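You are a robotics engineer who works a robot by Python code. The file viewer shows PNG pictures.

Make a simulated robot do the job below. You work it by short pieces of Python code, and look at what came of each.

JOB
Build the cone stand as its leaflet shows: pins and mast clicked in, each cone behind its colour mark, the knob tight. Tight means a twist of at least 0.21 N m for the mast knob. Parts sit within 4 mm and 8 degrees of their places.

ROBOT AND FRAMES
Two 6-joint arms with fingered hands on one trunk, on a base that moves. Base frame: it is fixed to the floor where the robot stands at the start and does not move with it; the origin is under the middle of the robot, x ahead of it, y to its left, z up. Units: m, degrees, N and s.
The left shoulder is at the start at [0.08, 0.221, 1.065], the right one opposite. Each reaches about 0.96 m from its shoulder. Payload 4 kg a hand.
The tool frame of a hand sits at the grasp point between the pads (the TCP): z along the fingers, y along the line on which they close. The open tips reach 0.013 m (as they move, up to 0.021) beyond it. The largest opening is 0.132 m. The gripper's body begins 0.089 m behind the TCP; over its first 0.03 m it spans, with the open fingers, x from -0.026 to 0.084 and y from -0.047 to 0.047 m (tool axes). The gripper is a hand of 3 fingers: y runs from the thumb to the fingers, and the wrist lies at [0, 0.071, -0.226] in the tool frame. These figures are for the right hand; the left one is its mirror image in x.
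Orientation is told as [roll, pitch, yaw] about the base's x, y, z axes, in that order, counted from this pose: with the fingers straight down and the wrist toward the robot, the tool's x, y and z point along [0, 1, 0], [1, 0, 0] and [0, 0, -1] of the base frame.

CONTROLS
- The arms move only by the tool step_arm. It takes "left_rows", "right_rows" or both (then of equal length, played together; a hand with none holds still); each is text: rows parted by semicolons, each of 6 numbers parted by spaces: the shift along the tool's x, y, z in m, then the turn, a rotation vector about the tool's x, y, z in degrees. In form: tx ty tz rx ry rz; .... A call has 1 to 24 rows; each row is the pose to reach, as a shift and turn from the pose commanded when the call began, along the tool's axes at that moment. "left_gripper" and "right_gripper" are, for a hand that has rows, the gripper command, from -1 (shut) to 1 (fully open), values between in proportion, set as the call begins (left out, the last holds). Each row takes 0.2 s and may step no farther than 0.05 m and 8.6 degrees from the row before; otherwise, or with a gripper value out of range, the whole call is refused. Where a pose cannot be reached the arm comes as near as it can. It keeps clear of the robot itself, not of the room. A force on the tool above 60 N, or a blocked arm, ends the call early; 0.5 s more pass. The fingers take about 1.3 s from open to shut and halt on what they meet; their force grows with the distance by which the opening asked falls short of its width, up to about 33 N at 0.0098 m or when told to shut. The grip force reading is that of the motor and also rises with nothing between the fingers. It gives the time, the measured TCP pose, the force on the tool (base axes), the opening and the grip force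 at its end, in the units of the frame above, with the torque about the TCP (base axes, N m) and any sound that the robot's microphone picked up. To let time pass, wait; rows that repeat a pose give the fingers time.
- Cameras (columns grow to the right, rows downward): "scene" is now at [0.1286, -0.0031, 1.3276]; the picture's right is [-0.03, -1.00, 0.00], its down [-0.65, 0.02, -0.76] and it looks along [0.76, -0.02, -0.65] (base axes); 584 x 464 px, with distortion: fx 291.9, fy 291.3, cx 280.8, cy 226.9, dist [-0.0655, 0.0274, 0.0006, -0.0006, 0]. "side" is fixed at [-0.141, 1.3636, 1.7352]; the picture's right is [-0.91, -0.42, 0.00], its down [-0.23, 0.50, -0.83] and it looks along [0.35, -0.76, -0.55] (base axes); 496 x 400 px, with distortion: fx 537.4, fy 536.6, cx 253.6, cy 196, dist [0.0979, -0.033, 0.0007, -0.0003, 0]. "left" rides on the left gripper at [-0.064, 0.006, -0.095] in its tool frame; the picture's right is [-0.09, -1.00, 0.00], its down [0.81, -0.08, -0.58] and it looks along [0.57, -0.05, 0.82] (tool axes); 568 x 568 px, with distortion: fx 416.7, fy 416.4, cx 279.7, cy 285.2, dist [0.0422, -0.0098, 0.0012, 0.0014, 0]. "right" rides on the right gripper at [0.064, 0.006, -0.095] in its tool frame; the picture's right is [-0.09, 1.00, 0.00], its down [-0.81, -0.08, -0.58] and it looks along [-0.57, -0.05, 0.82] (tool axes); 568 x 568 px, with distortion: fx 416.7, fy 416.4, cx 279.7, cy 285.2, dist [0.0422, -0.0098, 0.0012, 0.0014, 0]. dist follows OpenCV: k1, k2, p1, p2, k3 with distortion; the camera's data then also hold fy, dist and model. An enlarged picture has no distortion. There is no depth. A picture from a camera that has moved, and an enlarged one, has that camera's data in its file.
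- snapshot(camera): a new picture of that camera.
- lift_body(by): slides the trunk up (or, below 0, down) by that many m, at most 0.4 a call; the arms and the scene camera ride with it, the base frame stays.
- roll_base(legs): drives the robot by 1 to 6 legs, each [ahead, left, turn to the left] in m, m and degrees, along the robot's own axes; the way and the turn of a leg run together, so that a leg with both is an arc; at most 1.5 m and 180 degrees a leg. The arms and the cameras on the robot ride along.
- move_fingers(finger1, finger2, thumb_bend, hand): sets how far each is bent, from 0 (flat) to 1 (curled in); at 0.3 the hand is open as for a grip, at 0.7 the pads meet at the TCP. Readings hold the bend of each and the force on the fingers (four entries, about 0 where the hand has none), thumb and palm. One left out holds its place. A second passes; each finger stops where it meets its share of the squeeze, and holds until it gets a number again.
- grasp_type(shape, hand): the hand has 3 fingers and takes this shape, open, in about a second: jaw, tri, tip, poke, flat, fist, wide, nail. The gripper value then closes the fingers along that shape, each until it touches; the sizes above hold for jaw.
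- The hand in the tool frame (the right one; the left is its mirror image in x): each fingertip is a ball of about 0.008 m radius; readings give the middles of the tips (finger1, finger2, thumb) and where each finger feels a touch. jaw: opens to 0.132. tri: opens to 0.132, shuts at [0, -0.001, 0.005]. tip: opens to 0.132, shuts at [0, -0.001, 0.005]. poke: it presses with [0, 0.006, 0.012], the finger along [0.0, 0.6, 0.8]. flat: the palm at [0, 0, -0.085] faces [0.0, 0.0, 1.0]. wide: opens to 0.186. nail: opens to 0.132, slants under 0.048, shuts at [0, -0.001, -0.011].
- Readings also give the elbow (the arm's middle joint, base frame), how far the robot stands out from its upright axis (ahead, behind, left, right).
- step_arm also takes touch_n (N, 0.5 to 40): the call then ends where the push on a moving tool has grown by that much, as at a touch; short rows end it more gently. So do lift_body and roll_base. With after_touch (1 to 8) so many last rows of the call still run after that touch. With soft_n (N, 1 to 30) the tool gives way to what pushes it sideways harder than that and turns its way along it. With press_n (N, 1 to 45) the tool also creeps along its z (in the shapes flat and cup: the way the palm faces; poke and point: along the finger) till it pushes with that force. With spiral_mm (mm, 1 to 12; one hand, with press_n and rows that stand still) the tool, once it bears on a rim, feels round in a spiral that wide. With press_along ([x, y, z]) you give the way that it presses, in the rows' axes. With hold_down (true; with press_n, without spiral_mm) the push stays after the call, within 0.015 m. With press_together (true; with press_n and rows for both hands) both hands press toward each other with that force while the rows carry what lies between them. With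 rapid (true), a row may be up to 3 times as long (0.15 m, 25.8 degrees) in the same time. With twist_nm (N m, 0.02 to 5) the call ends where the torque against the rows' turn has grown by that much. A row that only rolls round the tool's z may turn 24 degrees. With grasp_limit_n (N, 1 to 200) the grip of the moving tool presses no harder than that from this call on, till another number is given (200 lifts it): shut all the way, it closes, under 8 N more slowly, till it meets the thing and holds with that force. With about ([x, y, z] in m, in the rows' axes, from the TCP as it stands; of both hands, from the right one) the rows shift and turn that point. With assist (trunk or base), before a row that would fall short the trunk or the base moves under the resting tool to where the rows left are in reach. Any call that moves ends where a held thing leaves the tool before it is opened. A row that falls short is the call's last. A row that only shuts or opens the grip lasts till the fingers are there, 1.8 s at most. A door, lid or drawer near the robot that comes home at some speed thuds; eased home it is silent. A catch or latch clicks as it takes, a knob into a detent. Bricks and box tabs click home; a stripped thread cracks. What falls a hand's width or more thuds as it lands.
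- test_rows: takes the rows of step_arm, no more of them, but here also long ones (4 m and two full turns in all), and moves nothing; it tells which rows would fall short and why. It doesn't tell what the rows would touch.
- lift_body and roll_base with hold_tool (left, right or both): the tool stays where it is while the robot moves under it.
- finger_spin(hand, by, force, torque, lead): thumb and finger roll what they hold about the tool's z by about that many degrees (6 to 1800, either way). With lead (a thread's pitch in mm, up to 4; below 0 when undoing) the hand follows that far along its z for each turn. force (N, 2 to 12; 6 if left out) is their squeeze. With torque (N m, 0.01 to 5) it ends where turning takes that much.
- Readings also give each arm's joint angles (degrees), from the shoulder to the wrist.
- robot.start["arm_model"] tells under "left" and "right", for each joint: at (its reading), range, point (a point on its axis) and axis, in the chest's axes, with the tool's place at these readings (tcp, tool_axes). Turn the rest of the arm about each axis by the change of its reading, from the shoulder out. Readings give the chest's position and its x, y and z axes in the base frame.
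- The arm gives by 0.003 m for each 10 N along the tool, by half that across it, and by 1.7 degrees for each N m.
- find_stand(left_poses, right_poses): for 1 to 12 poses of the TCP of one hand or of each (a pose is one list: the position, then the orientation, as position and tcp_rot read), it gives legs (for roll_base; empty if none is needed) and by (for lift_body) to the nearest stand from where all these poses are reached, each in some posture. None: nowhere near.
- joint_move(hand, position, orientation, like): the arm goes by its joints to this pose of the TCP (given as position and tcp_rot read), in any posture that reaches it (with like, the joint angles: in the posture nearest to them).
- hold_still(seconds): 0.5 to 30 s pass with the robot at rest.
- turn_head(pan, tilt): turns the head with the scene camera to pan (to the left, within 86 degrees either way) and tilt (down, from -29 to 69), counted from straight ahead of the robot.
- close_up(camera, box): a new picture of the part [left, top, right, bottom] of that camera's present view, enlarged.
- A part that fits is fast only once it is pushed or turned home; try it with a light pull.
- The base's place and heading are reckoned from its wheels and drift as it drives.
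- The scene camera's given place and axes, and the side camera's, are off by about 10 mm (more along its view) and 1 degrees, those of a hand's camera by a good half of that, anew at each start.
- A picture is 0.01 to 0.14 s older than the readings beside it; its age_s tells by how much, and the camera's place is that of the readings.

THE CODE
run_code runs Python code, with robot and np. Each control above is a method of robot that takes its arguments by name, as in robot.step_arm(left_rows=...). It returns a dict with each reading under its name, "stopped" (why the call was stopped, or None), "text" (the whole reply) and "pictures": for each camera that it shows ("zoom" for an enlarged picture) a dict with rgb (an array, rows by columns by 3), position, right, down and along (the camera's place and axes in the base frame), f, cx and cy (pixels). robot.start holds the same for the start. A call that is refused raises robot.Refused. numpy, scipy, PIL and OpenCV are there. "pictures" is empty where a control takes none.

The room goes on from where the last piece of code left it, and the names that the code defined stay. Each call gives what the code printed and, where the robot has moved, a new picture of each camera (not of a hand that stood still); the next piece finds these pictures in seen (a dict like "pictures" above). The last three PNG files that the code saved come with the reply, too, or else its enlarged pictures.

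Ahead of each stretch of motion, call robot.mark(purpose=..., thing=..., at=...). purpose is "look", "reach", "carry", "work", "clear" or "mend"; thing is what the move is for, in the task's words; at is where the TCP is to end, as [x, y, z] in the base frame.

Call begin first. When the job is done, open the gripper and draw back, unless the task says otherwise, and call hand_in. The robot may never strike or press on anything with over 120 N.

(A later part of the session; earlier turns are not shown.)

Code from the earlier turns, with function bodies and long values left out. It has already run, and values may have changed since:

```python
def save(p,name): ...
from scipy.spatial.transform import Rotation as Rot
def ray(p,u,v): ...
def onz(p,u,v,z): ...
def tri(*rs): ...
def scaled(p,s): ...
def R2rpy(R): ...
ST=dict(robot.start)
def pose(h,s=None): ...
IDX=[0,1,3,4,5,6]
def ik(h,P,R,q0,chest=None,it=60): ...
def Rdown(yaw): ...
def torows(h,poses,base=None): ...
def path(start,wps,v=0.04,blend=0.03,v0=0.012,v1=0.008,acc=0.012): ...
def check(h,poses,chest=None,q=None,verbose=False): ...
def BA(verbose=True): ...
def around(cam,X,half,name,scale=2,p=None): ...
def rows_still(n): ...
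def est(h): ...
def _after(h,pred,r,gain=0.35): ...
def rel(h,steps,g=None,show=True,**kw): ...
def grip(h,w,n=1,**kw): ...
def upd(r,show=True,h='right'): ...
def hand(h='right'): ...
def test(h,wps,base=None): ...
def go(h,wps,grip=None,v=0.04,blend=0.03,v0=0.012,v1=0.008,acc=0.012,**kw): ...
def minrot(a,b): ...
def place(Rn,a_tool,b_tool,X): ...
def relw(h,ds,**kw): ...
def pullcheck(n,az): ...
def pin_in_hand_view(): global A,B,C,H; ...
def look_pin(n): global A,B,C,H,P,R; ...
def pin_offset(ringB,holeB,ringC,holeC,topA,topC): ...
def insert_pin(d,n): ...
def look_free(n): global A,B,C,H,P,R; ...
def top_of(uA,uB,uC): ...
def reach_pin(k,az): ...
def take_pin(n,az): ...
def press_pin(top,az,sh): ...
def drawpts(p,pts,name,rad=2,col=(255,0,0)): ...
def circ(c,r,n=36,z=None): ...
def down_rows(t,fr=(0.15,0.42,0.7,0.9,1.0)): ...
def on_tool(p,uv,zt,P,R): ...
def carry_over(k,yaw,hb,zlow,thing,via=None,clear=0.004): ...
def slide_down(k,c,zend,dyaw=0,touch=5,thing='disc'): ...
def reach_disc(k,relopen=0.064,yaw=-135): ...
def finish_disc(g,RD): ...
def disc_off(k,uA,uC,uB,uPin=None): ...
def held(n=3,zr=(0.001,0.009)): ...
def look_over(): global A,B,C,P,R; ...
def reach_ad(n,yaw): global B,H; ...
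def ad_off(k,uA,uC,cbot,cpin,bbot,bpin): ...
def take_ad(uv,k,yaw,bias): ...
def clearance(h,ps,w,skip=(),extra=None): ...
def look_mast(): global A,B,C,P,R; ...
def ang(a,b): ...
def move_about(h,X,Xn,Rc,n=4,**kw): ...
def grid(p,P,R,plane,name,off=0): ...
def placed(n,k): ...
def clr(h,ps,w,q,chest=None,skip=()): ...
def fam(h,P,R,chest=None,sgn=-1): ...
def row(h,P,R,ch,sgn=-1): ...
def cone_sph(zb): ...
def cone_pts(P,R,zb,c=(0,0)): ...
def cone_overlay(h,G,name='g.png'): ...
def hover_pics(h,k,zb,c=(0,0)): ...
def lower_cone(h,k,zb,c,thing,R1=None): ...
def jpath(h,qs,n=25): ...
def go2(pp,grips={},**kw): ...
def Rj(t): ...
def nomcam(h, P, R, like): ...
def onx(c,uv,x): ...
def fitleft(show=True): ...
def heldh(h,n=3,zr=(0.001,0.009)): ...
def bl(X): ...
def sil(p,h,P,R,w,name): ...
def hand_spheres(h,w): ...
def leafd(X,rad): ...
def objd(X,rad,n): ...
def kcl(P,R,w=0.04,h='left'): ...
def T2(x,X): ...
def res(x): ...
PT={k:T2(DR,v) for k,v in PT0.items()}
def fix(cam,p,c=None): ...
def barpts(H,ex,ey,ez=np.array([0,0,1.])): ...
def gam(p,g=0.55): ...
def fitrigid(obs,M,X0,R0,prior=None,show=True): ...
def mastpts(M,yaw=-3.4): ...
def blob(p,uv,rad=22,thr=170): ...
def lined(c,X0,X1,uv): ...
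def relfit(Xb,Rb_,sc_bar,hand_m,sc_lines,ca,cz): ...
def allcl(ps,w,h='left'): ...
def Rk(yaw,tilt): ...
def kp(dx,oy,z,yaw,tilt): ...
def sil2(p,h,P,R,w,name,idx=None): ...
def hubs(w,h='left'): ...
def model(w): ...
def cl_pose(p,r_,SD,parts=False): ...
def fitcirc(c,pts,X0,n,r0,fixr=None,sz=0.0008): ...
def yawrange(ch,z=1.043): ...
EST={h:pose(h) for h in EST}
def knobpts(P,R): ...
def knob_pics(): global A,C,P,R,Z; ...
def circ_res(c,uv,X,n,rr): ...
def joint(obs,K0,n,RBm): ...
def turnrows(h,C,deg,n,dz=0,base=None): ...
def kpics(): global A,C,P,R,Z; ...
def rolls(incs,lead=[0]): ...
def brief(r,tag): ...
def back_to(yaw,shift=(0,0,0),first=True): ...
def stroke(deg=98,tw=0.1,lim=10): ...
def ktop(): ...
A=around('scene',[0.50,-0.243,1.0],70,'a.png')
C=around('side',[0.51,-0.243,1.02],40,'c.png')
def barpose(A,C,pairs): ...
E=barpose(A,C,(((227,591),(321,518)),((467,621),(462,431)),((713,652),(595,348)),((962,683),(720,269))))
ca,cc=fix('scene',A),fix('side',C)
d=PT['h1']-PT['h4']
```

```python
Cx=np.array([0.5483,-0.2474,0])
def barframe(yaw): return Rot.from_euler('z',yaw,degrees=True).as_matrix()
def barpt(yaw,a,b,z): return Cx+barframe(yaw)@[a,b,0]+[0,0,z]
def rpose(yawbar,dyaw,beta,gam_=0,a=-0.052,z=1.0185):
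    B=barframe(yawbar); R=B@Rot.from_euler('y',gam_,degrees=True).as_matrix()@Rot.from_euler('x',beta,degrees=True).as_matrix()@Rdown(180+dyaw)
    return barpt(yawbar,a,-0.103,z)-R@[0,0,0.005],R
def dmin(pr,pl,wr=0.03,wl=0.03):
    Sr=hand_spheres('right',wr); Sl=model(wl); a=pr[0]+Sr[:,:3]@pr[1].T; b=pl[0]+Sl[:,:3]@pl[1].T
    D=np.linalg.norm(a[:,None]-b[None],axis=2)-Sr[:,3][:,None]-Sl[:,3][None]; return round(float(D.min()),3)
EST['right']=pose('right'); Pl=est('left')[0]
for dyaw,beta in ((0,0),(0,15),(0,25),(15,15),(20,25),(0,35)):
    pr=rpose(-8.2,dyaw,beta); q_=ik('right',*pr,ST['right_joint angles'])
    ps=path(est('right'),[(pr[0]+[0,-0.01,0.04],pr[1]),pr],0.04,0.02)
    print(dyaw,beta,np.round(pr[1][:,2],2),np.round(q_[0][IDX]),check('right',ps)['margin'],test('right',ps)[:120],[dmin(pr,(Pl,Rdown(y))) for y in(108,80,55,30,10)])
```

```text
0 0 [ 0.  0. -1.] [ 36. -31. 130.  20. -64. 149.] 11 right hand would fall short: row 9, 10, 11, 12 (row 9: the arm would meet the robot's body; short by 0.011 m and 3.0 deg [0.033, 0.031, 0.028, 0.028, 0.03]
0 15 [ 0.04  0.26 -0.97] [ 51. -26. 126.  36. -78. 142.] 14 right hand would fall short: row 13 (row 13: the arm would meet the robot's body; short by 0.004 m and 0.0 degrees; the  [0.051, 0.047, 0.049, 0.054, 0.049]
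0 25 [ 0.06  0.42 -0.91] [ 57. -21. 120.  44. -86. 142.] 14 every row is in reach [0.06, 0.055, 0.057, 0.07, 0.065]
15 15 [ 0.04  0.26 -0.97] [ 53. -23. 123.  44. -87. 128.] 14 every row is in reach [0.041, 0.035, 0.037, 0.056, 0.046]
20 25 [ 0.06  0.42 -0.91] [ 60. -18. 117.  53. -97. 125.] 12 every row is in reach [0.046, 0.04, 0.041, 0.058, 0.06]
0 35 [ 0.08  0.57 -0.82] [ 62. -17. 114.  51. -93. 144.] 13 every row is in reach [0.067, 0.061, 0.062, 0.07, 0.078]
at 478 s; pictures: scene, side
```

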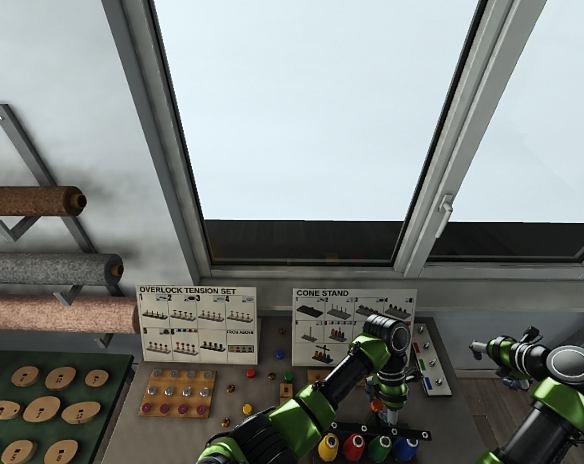

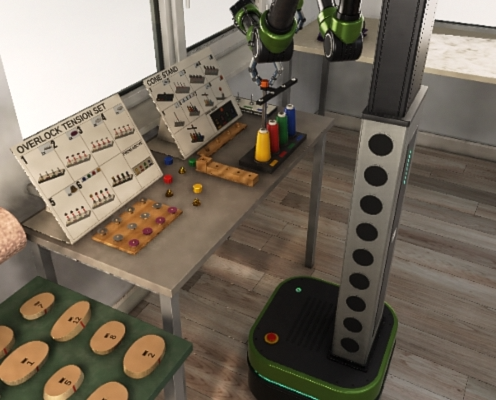

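```python
def rpose(yawbar,a=-0.052,z=1.0215):
    B=barframe(yawbar); R=B@Rot.from_euler('x',25,degrees=True).as_matrix()@Rdown(180)
    return barpt(yawbar,a,-0.098,z)-R@[0,0,0.005],R
pr=rpose(-8.2); hov=(pr[0]-pr[1]@[0,0,0.03],pr[1])
psr=path(est('right'),[(pr[0]-pr[1]@[0,0,0.06],pr[1]),hov],0.035,0.025,0.01,0.008,0.01)
Pe,Re=est('left'); tot=108-R2rpy(Re)[2]; n=6
w=np.sin(np.pi*(np.arange(n)+0.8)/(n+0.6))**0.6; ang=np.r_[0,0,0,np.cumsum(w/w.sum()*tot)]
psl=[(Pe,Re@Rot.from_euler('z',-a,degrees=True).as_matrix()) for a in ang]
N=max(len(psr),len(psl)); print(len(psr),len(psl),[dmin(psr[min(i,len(psr)-1)],psl[min(i,len(psl)-1)],0.053) for i in range(N)])
robot.mark(purpose='reach',thing='guide bar',at=pr[0].tolist())
r=go2({'right':psr,'left':psl},{'left':0.033,'right':0.032}); brief(r,'left')
P,R=pose('right')
q=scaled(robot.snapshot(camera='right')['pictures']['right'],2)
drawpts(gam(fix('right',q),0.7),list(E)+[barpt(-8.2,a,-0.122,z) for a in(-0.043,-0.061) for z in(1.0233,1.0133)],'g.png',col=(255,0,255))
```

```text
15 9 [0.135, 0.129, 0.121, 0.114, 0.119, 0.13, 0.118, 0.106, 0.094, 0.083, 0.074, 0.067, 0.063, 0.058, 0.056]
t 482.2 stop: None | P [0.481, -0.352, 1.0514] [-25.1, 0.2, 172.0] F [0.0, -1.4, 0.1]  T [0.04, -0.01, 0.02] open 0.0333 gf 0.1
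left t 482.2 P [0.5488, -0.2476, 1.0423] [0.4, -0.4, 107.9] F [0.0, -0.5, -0.3] T [-0.01, 0.0, 0.0] open 0.0332 gf 0.1
at 482 s; pictures: scene, right, left, side, g.png
```

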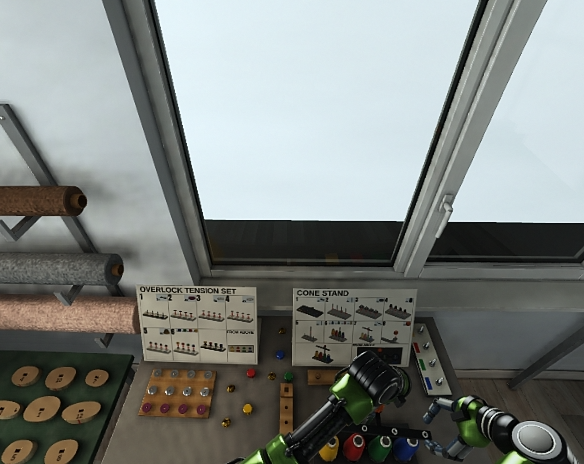

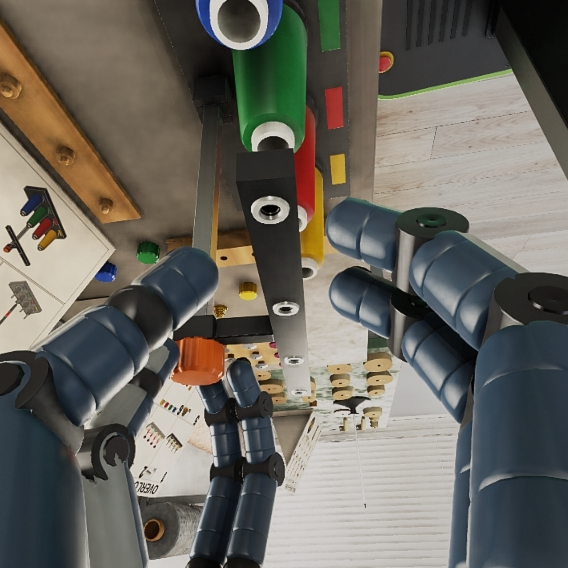

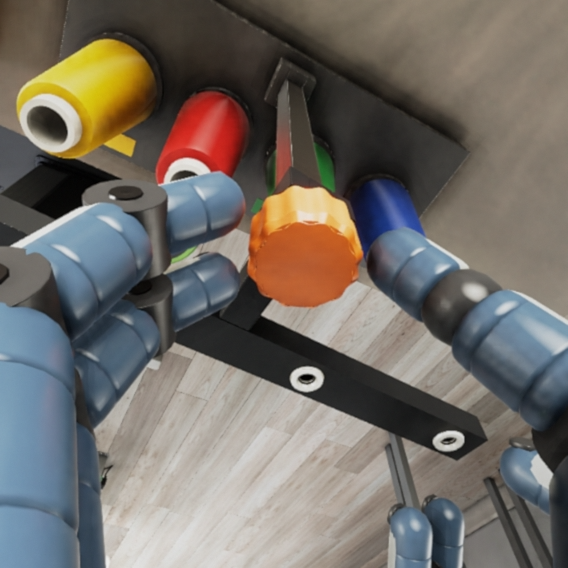

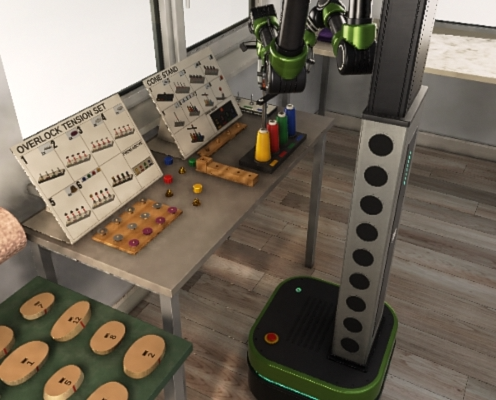

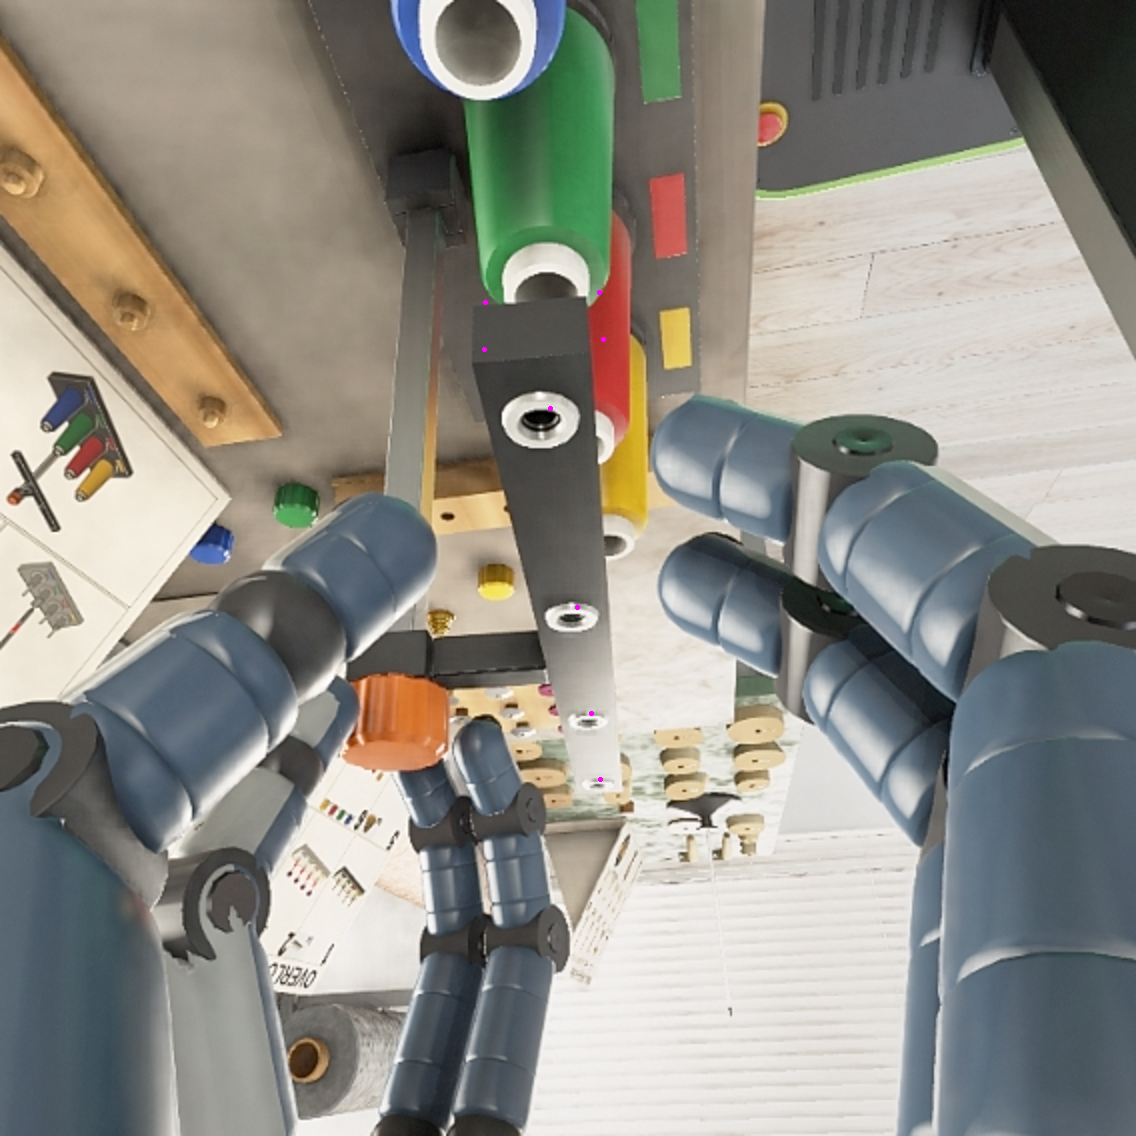

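```python
dR=np.array([0.0017,0,0.0015])
def rp(yaw,a): p,r_=rpose(yaw,a); return (p+dR,r_)
psr=path(est('right'),[rp(-8.2,-0.049)],0.009,0.01,0.005,0.004,0.003)
psr+=[rp(-8.2,-0.046),rp(-8.2,-0.0437)]+[rp(y,-0.0437) for y in np.linspace(-8.2,-3.4,7)[1:]]
psl=[est('left')]*len(psr); print(len(psr))
robot.mark(purpose='work',thing='guide bar',at=psr[-1][0].tolist())
r=go2({'right':psr,'left':psl},{'left':0.0},grasp_limit_n=16); brief(r,'left'); hand('right'); hand('left')
A=around('scene',[0.50,-0.243,1.0],70,'a.png'); C=around('side',[0.51,-0.243,1.02],40,'c.png')
q=scaled(robot.snapshot(camera='right')['pictures']['right'],2)
drawpts(gam(fix('right',q),0.7),[barpt(-3.4,-0.052,b,1.0239)+dR for b in(-0.108,-0.036,0.036,0.108)],'g.png',col=(255,0,255))
```

```text
13
t 485.2 stop: None | P [0.5006, -0.3433, 1.0281] [-24.9, -0.4, 176.4] F [-3.1, 0.8, -0.1]  T [0.02, 0.04, -0.01] open 0.0335 gf 0.0
left t 485.2 P [0.5487, -0.2481, 1.0419] [0.4, -0.4, 107.9] F [1.4, -2.6, -0.1] T [0.03, -0.01, 0.05] open 0.0232 gf 16.3  
{'finger forces': [2.2, 0.8, 0.0, 0.0, 0.0, 0.2], 'fingertips': [[0.0121, 0.025, 0.0057], [-0.0124, 0.0238, 0.0051], [-0.0005, -0.025, 0.0041]], 'touch': [[0.0123, 0.0194, 0.0059], [-0.0099, 0.0196, 0.009], None], 'joint angles': [53.2, -17.9, 0.0, 118.9, 44.2, -88.2, 143.3]} chest [0.1879, -0.0033, 1.573]
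{'finger forces': [6.4, 7.1, 0.0, 0.0, 15.2, 0.1], 'fingertips': [[-0.0115, 0.0182, 0.005], [0.0117, 0.0171, 0.0046], [0.0001, -0.0194, 0.0037]], 'touch': [[-0.0083, 0.0133, 0.0041], [0.0082, 0.0139, 0.0045], [-0.001, -0.0142, 0.0032]], 'joint angles': [-56.8, 15.6, 0.0, 88.4, 10.9, -65.6, 164.0]} chest [0.1879, -0.0033, 1.573]
at 485 s; pictures: scene, right, left, side, a.png, c.png, g.png
```

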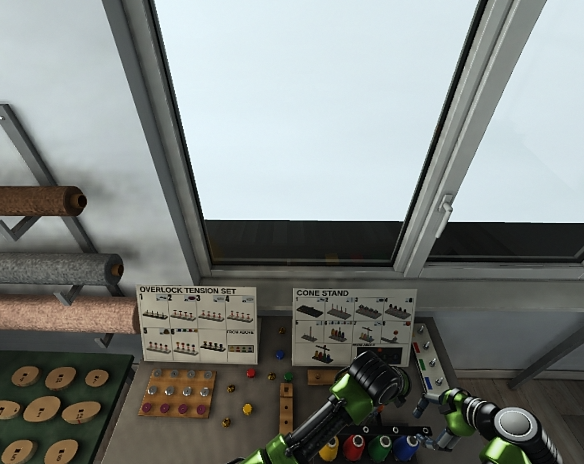

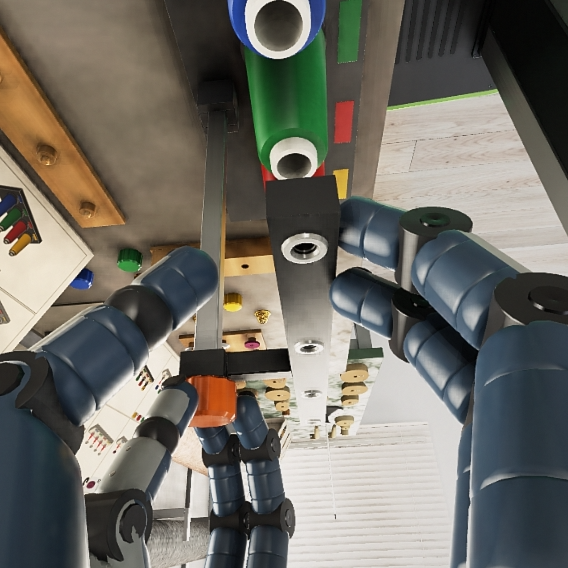

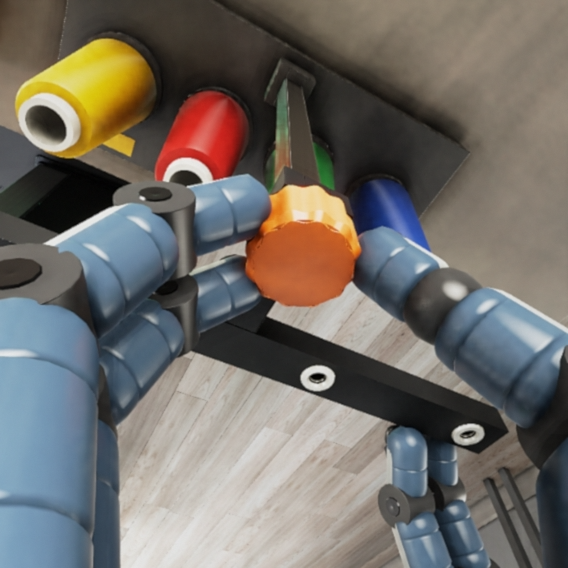

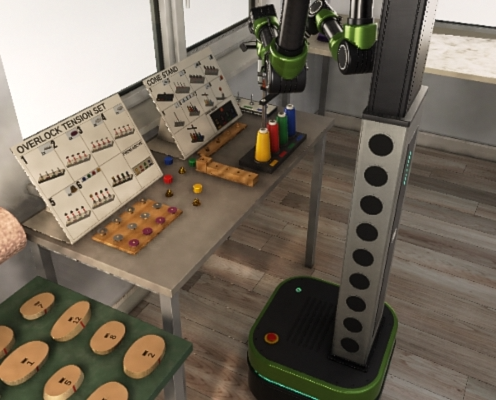

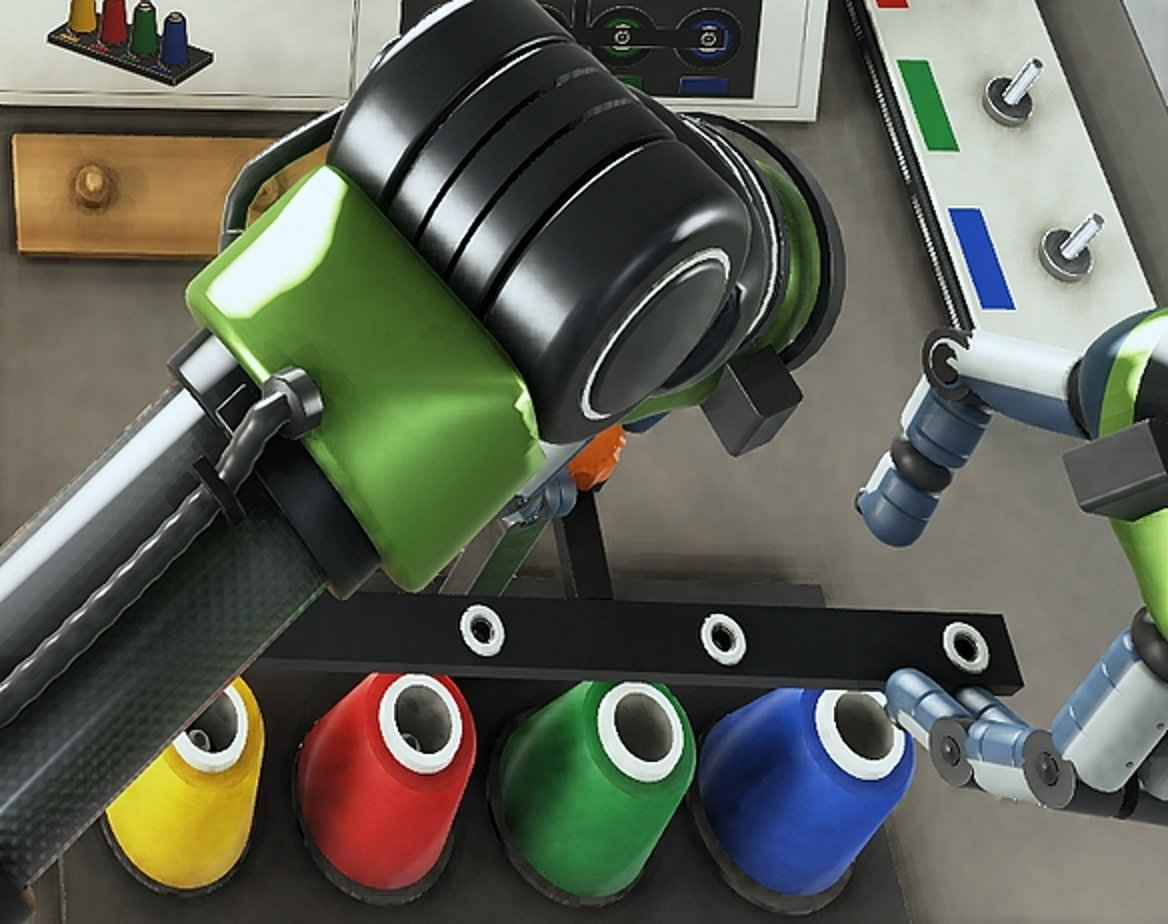

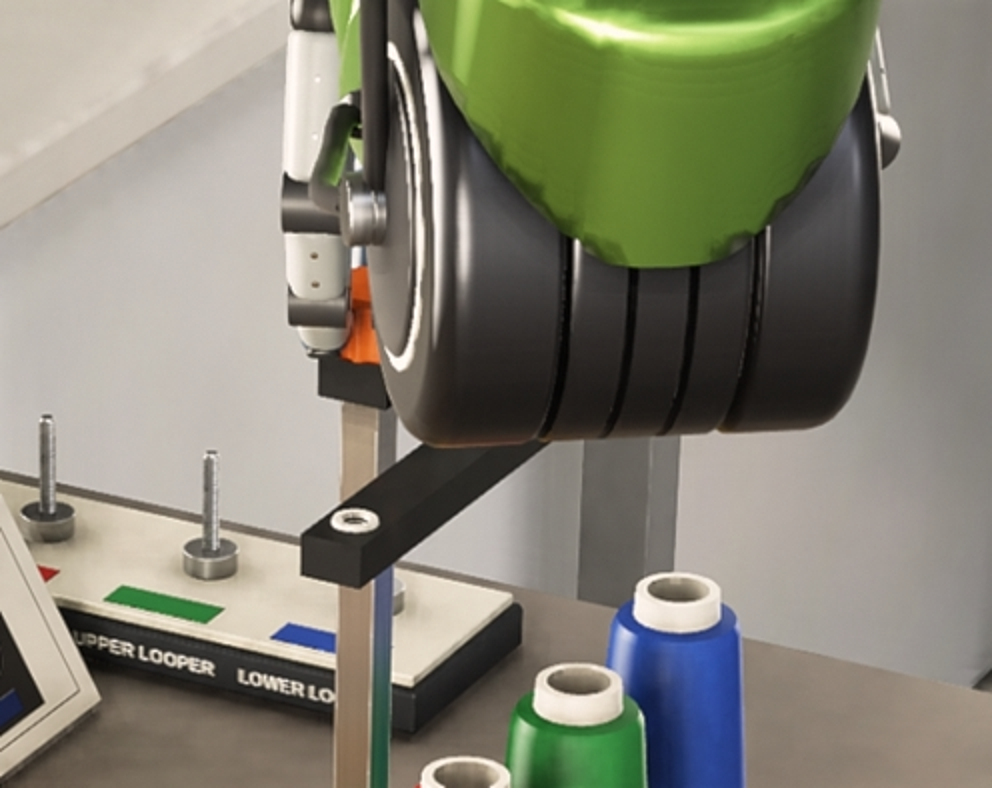

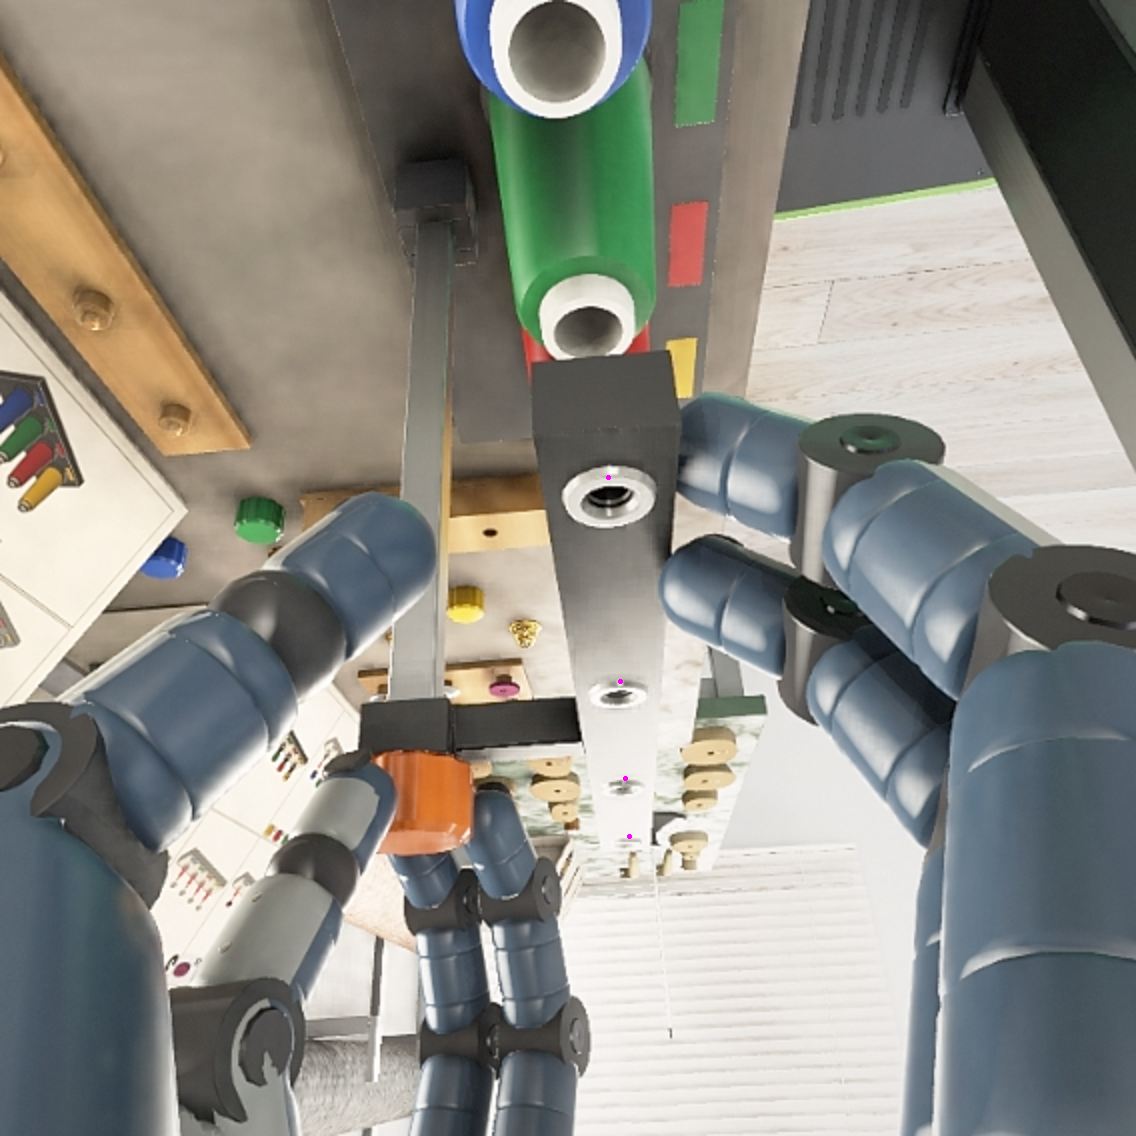

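```python
print(pose('left'), pose('right'))
print([k for k in ST.keys()])
```

```text
(array([ 0.5487, -0.2481,  1.0419]), array([[-0.9516, -0.3073, -0.0088],
       [-0.3074,  0.9516,  0.0045],
       [ 0.007 ,  0.007 , -1.    ]])) (array([ 0.5006, -0.3433,  1.0281]), array([[-0.0599, -0.998 ,  0.0201],
       [-0.9051,  0.0628,  0.4206],
       [-0.421 ,  0.007 , -0.907 ]]))
['stopped', 'text', 'clock', 'left_position', 'left_tcp_rot', 'left_force', 'left_wrist_torque', 'left_opening', 'left_grasp_force', 'left_shape', 'left_bend', 'left_finger forces', 'left_fingertips', 'left_joint angles', 'left_elbow', 'right_position', 'right_tcp_rot', 'right_force', 'right_wrist_torque', 'right_opening', 'right_grasp_force', 'right_shape', 'right_bend', 'right_finger forces', 'right_fingertips', 'right_joint angles', 'right_elbow', 'trunk travel left (down, up)', 'robot x, y, heading', 'stands out', 'chest position', 'chest axes', 'head pan, tilt', 'pictures', 'arm_model', "right joints allow a turn about the tool's z of", 'left_mean force', 'right_mean force', 'right_touch', 'right hand out of reach, approached as far as the arm can', 'stopped in row 7 (right hand)', 'heard', 'stopped in row 4 (right hand)', 'stopped in row 6 (right hand)', 'stopped in row 5 (right hand)', 'stopped in row 3 (right hand)', 'stopped in row 8 (right hand)', 'stopped in row 11 (right hand)', 'stopped in row 12 (right hand)', "left joints allow a turn about the tool's z of", 'left_touch', 'stopped in row 11 (left hand)', 'stopped in row 9 (left hand)', 'fingers rolled', 'strokes']
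at 485 s; pictures: none, as the robot has not moved
```

```python
robot.mark(purpose="work", thing="mast knob", at=[0.5487,-0.2481,1.0419])
print({k:ST[k] for k in ('left_wrist_torque','left_force','left_grasp_force','left_finger forces','right_force','right_wrist_torque')})
rows=[[0,0,0,0,0,a] for a in np.arange(2,49,2.0)]
r=rel('left',rows,show=False,twist_nm=0.22)
print(r['text'][:2500])
```

```text
{'left_wrist_torque': [0.03, -0.01, 0.05], 'left_force': [1.4, -2.6, -0.1], 'left_grasp_force': 16.3, 'left_finger forces': [6.4, 7.1, 0.0, 0.0, 15.2, 0.1], 'right_force': [-3.1, 0.8, -0.1], 'right_wrist_torque': [0.02, 0.04, -0.01]}
clock: 492.5
left_position: [0.549, -0.2467, 1.0429]
left_tcp_rot: [0.6, 0.0, 69.5]
left_force: [-0.2, 0.1, -0.2]
left_wrist_torque: [0.01, -0.02, 0.23]
left_opening: 0.0231
left_grasp_force: 15.6
left_shape: tip
left_bend: [0.64, 0.65, 0.62]
left_finger forces: [7.4, 9.0, 0.1, 0.0, 14.6, 0.0]
left_fingertips: [[-0.0115, 0.0182, 0.005], [0.0123, 0.0154, 0.0046], [0.0001, -0.0194, 0.0037]]
left_touch: [[-0.009, 0.0127, 0.0047], [0.009, 0.0111, 0.0044], [-0.0004, -0.0141, 0.0028]]
left_joint angles: [-52.5, 20.0, 0.0, 82.0, 33.8, -80.2, 122.9]
left_elbow: [0.3672, 0.0914, 1.2325]
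right_position: [0.5001, -0.3432, 1.028]
right_tcp_rot: [-24.9, -0.4, 176.4]
right_force: [-3.8, -0.4, 0.2]
right_wrist_torque: [0.0, 0.01, -0.07]
right_opening: 0.0331
right_grasp_force: 0.1
right_shape: jaw
right_bend: [0.6, 0.6, 0.6]
right_finger forces: [2.8, 0.5, 0.0, 0.1, 0.0, 0.0]
right_fingertips: [[0.0122, 0.0244, 0.0048], [-0.0124, 0.0238, 0.0051], [-0.0005, -0.025, 0.0041]]
right_touch: [[0.0122, 0.0185, 0.0045], [-0.0096, 0.018, 0.009], -]
right_joint angles: [53.3, -17.9, 0.0, 118.8, 44.2, -88.2, 143.2]
right_elbow: [0.2195, -0.1569, 1.2091]
left joints allow a turn about the tool's z of: [60.0, -40.0]
trunk travel left (down, up): [-0.827, 0.013]
robot x, y, heading: [0.1919, -0.0013, 0.2]
stands out: [0.453, 0.29, 0.319, 0.497]
chest position: [0.1878, -0.0016, 1.5742]
chest axes: [[1.0, -0.0009, -0.0009], [0.0009, 1.0, 0.0012], [0.0009, -0.0012, 1.0]]
head pan, tilt: [-1.8, 40.3]
stopped in row 21 (left hand): the torque grew by the amount asked; the commanded pose is now the measured one
at 493 s; pictures: scene, left, side
```

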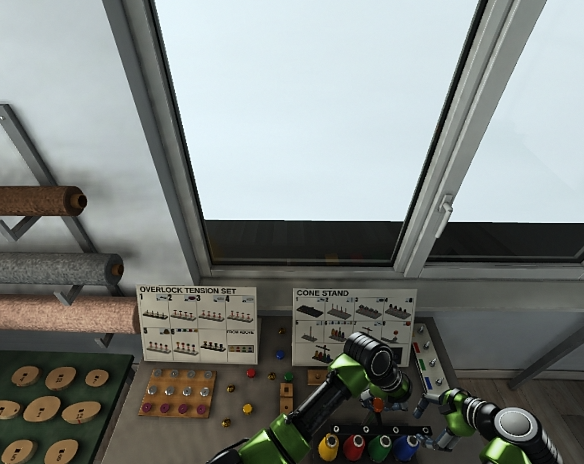

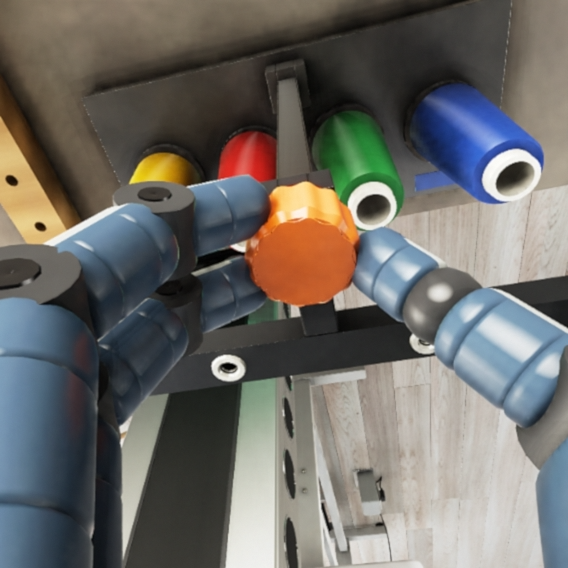

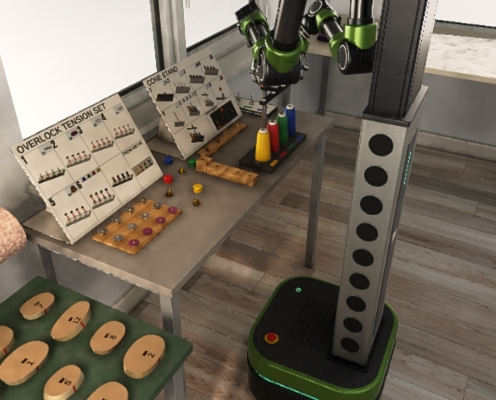

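```python
rows=[[0,0,0,0,0,a] for a in np.arange(1.5,12.1,1.5)]+[[0,0,0,0,0,12]]*4
r=rel('left',rows,show=False,twist_nm=0.10)
print(r['text'][:2500])
```

```text
clock: 497.0
left_position: [0.5489, -0.2465, 1.0426]
left_tcp_rot: [0.4, 0.0, 58.0]
left_force: [-1.1, 0.4, 1.3]
left_mean force: [-0.86, 0.78, 1.06]
left_wrist_torque: [-0.01, -0.04, 0.29]
left_opening: 0.0231
left_grasp_force: 16.0
left_shape: tip
left_bend: [0.64, 0.66, 0.63]
left_finger forces: [8.1, 9.7, 0.0, 0.1, 15.0, 0.0]
left_fingertips: [[-0.0115, 0.0182, 0.005], [0.0121, 0.0159, 0.0036], [0.0001, -0.0194, 0.0037]]
left_touch: [[-0.009, 0.0125, 0.0046], [0.0084, 0.0117, 0.004], [0.0, -0.0127, 0.0034]]
left_joint angles: [-51.8, 22.0, 0.0, 78.9, 37.5, -86.3, 112.3]
left_elbow: [0.3751, 0.0824, 1.2387]
right_position: [0.5006, -0.343, 1.0276]
right_tcp_rot: [-24.9, -0.4, 176.4]
right_force: [-3.5, 0.4, -0.6]
right_mean force: [-3.12, -0.07, -0.33]
right_wrist_torque: [-0.01, 0.02, 0.01]
right_opening: 0.0331
right_grasp_force: 0.1
right_shape: jaw
right_bend: [0.6, 0.6, 0.6]
right_finger forces: [2.5, 0.5, 0.0, 0.0, 0.0, 0.0]
right_fingertips: [[0.0122, 0.0244, 0.0048], [-0.0124, 0.0238, 0.0051], [-0.0005, -0.025, 0.0041]]
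right_touch: [[0.0119, 0.0175, 0.0049], [-0.0102, 0.0175, 0.0091], -]
right_joint angles: [53.3, -17.8, 0.0, 118.8, 44.2, -88.3, 143.1]
right_elbow: [0.222, -0.1584, 1.2071]
left joints allow a turn about the tool's z of: [50.0, -50.0]
trunk travel left (down, up): [-0.827, 0.013]
robot x, y, heading: [0.1919, -0.0013, 0.1]
stands out: [0.466, 0.29, 0.32, 0.497]
chest position: [0.1876, -0.0014, 1.5742]
chest axes: [[1.0, -0.0009, -0.0007], [0.0009, 1.0, 0.001], [0.0007, -0.001, 1.0]]
head pan, tilt: [-1.8, 40.3]
at 497 s; pictures: scene, left, side
```

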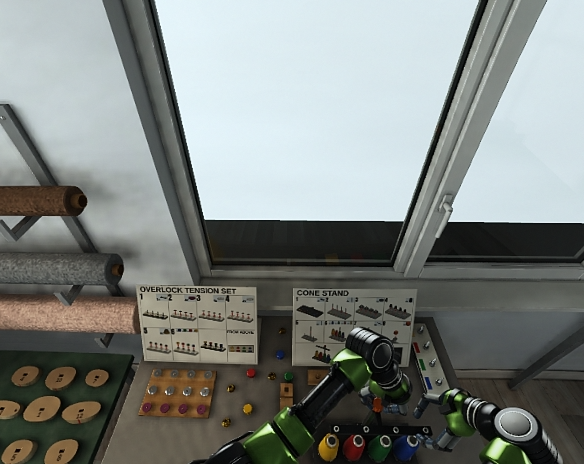

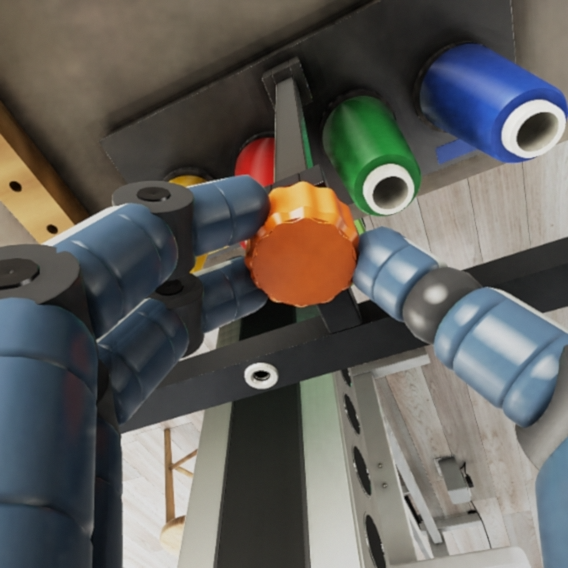

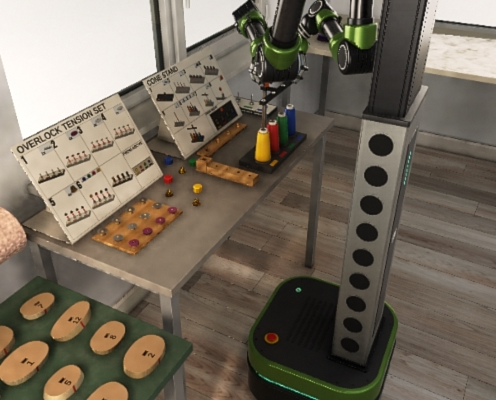

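```python
s=robot.snapshot(camera='left')
print([k for k in s.keys()])
print(s.get('left_wrist_torque'))
```

```text
['stopped', 'text', 'taken', 'pictures']
None
at 497 s; pictures: none, as the robot has not moved
```

```python
Xm=np.array([0.4968,-0.2441,1.0239])
A=around('scene',Xm,62,'a.png'); C=around('side',Xm,45,'c.png')
print(A['rgb'].shape, C['rgb'].shape)
pr=robot.snapshot(camera='right')['pictures']['right']
save(gam(pr,0.7),'r.png')
```

```text
(924, 1168, 3) (788, 992, 3)
at 497 s; pictures: a.png, c.png, r.png
```

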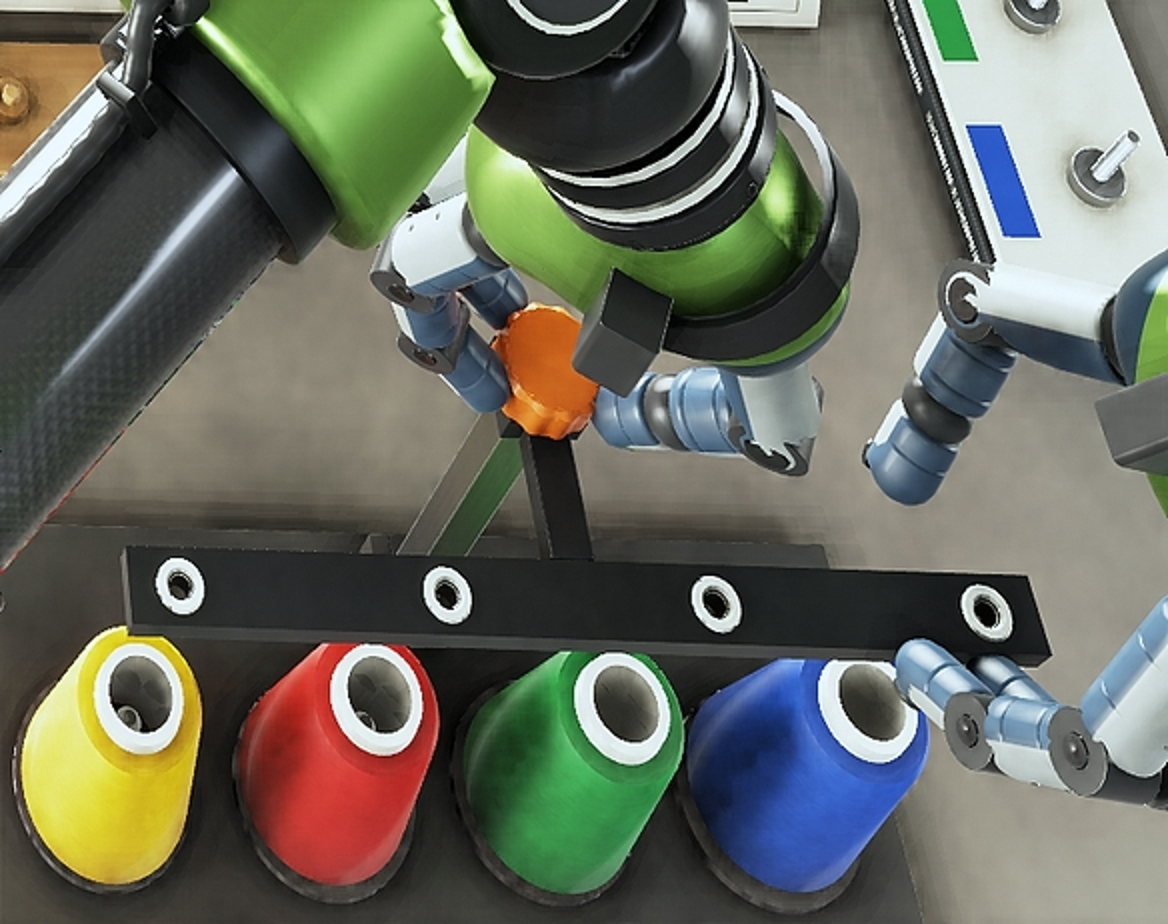

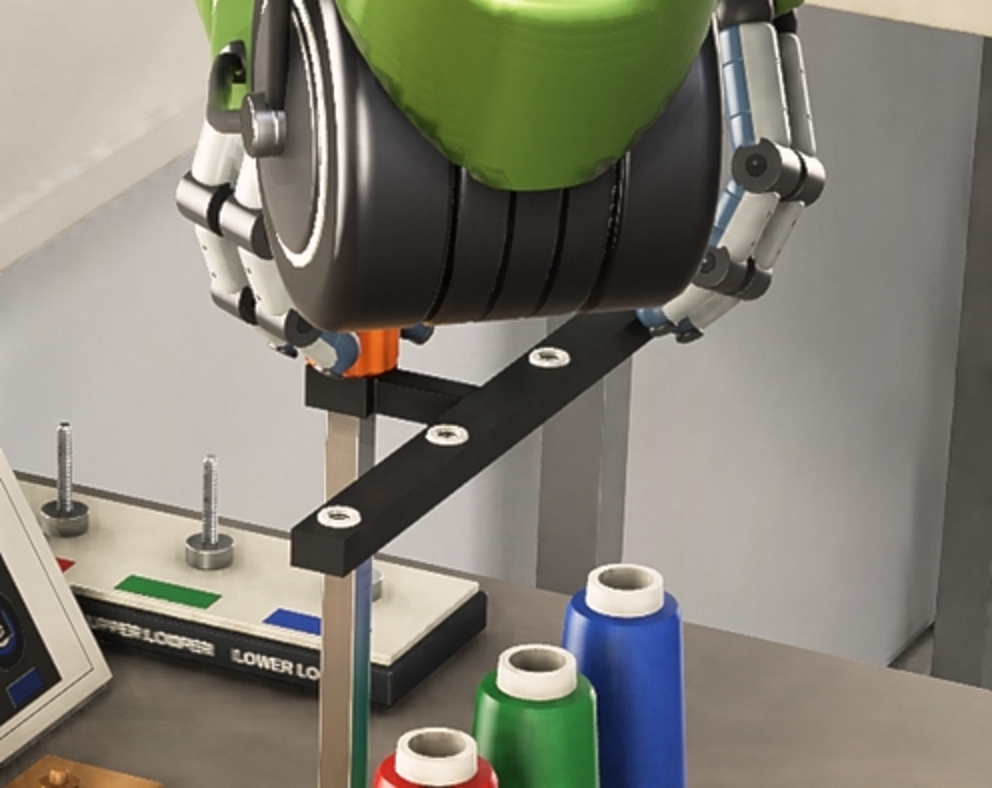

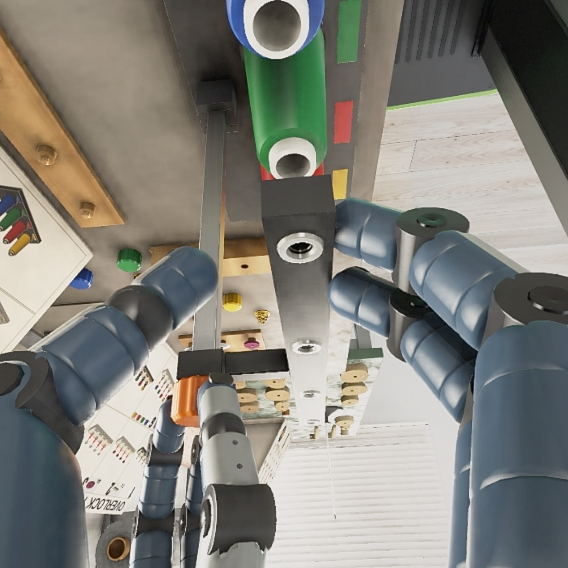

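```python
E=barpose(A,C,[((180,586),(339,516)),((447.5,595),(446,434)),((716.5,604),(548.5,356))])
ca=fix('scene',A)
Ee=np.array([onz(ca,u,v,1.0239) for u,v in [(180,586),(447.5,595),(716.5,604),(987,612)]])
Tt=np.array([onz(ca,u,v,0.919) for u,v in [(139,695),(377,696),(622,705),(866,704)]])
for nm,Q in (('eyelets',Ee),('cone tops',Tt)):
    d=Q[0]-Q[-1]; print(nm,np.round(Q,4),'yaw',np.degrees(np.arctan2(d[1],d[0]))-90,'mid',Q.mean(0))
print([np.round(PT[k],4) for k in ('h1','h2','h3','h4')])
print(robot.start['left_position'],robot.start['left_tcp_rot'],robot.start['right_position'],robot.start['right_tcp_rot'])
```

```text
[ 0.504  -0.1365  1.024 ] [0.1, 0.1]
[ 0.4995 -0.2083  1.0239] [0.3, 0.3]
[ 0.4947 -0.2801  1.0241] [0.2, 0.2]
bar yaw -3.7174967887827677 roll -0.06548988689614278 mid [ 0.4994 -0.2083  1.024 ] pins mid [ 0.4968 -0.2441  0.8012]
eyelets [[ 0.5039 -0.1365  1.0239]
 [ 0.4992 -0.2084  1.0239]
 [ 0.4946 -0.2802  1.0239]
 [ 0.4902 -0.352   1.0239]] yaw -3.655614763521143 mid [ 0.497  -0.2443  1.0239]
cone tops [[ 0.5018 -0.1364  0.919 ]
 [ 0.499  -0.2071  0.919 ]
 [ 0.4942 -0.2791  0.919 ]
 [ 0.4918 -0.3513  0.919 ]] yaw -2.6647808131555877 mid [ 0.4967 -0.2435  0.919 ]
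[array([ 0.5032, -0.1367,  0.8011]), array([ 0.4989, -0.2081,  0.8012]), array([ 0.4946, -0.2801,  0.8012]), array([ 0.4904, -0.3519,  0.8012])]
[0.2805, 0.4277, 0.5208] [21.4, -19.4, -3.7] [0.2448, -0.2351, 1.1191] [0.0, 0.1, -0.1]
at 497 s; pictures: none, as the robot has not moved
```

```python
Pl,Rl=est('left'); Pr,Rr=est('right')
print(Pl,R2rpy(Rl),Pr,R2rpy(Rr))
pl=[(Pl,Rl),(Pl,Rl)]+path((Pl,Rl),[(Pl+[0,0,0.06],Rl),((0.45,0.06,1.17),Rdown(15))],v=0.04,blend=0.03,v0=0.008,v1=0.008,acc=0.008)
pr_=path((Pr,Rr),[(Pr+[-0.006,0,0.001],Rr),(Pr+[-0.006,0,0]-0.06*Rr[:,2],Rr),((0.49,-0.50,1.16),Rr)],v=0.03,blend=[0.003,0.03],v0=0.003,v1=0.006,acc=0.004)
print(len(pl),len(pr_))
n=max(len(pl),len(pr_))
PL=pl+[pl[-1]]*(n-len(pl)); PR=pr_+[pr_[-1]]*(n-len(pr_))
print([dmin(a,b,0.04,0.05) for a,b in zip(PR,PL)])
print('L',allcl(PL,0.05,'left')); print('R',allcl(PR,0.04,'right'))
print(robot.test_rows(left_rows=torows('left',PL,(Pl,Rl)),right_rows=torows('right',PR,(Pr,Rr)))['text'][:600])
for a,b in zip(PL,PR): print(np.round(a[0],4),np.round(b[0],4))
```

```text
[ 0.549  -0.2466  1.0428] [ 0.5216  0.0809 57.6754] [ 0.5005 -0.3442  1.0277] [-24.9652  -0.14   176.5301]
16 14
[0.05, 0.05, 0.053, 0.059, 0.072, 0.104, 0.146, 0.201, 0.257, 0.309, 0.351, 0.39, 0.422, 0.445, 0.458, 0.465]
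L {'mast': (16.7, 0, 24)}
R {}
left hand would fall short: row 9, 10, 11, 12, 13, 14, 15, 16 (row 9: joint 5 at its end (1 is at the shoulder); short by 0.01 m and 1.0 degrees; no clear posture reaches the last pose from here; with assist the robot looks for a place from which the rows are in reach)
left fingertips at the last pose, as now bent (base frame): [[0.472, 0.052, 1.163], [0.464, 0.075, 1.164], [0.432, 0.054, 1.165]]
right fingertips at the last pose, as now bent (base frame): [[0.466, -0.507, 1.15], [0.467, -0.485, 1.16], [0.516, -0.499, 1.156]]
[ 0.549  -0.2466  1.0428] [ 0.4977 -0.3442  1.0282]
[ 0.549  -0.2466  1.0428] [ 0.4944 -0.346   1.0325]
[ 0.549  -0.2466  1.0504] [ 0.4942 -0.3504  1.0417]
[ 0.549  -0.2466  1.0656] [ 0.4938 -0.3563  1.0543]
[ 0.5482 -0.2443  1.0882] [ 0.4934 -0.3651  1.0696]
[ 0.5415 -0.2234  1.1076] [ 0.4929 -0.3791  1.0856]
[ 0.5301 -0.1881  1.1156] [ 0.4924 -0.3995  1.1   ]
[ 0.5186 -0.1526  1.1234] [ 0.4918 -0.4235  1.1143]
[ 0.5072 -0.1172  1.1312] [ 0.4913 -0.4442  1.1267]
[ 0.4957 -0.0817  1.1389] [ 0.4909 -0.4617  1.1372]
[ 0.4843 -0.0463  1.1467] [ 0.4906 -0.4761  1.1457]
[ 0.4729 -0.0109  1.1545] [ 0.4903 -0.4872  1.1524]
[0.4637 0.0175 1.1607] [ 0.4901 -0.4952  1.1571]
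[0.4569 0.0387 1.1653] [ 0.49 -0.5   1.16]
[0.4523 0.0529 1.1684] [ 0.49 -0.5   1.16]
[0.45 0.06 1.17] [ 0.49 -0.5   1.16]
at 497 s; pictures: scene, side
```

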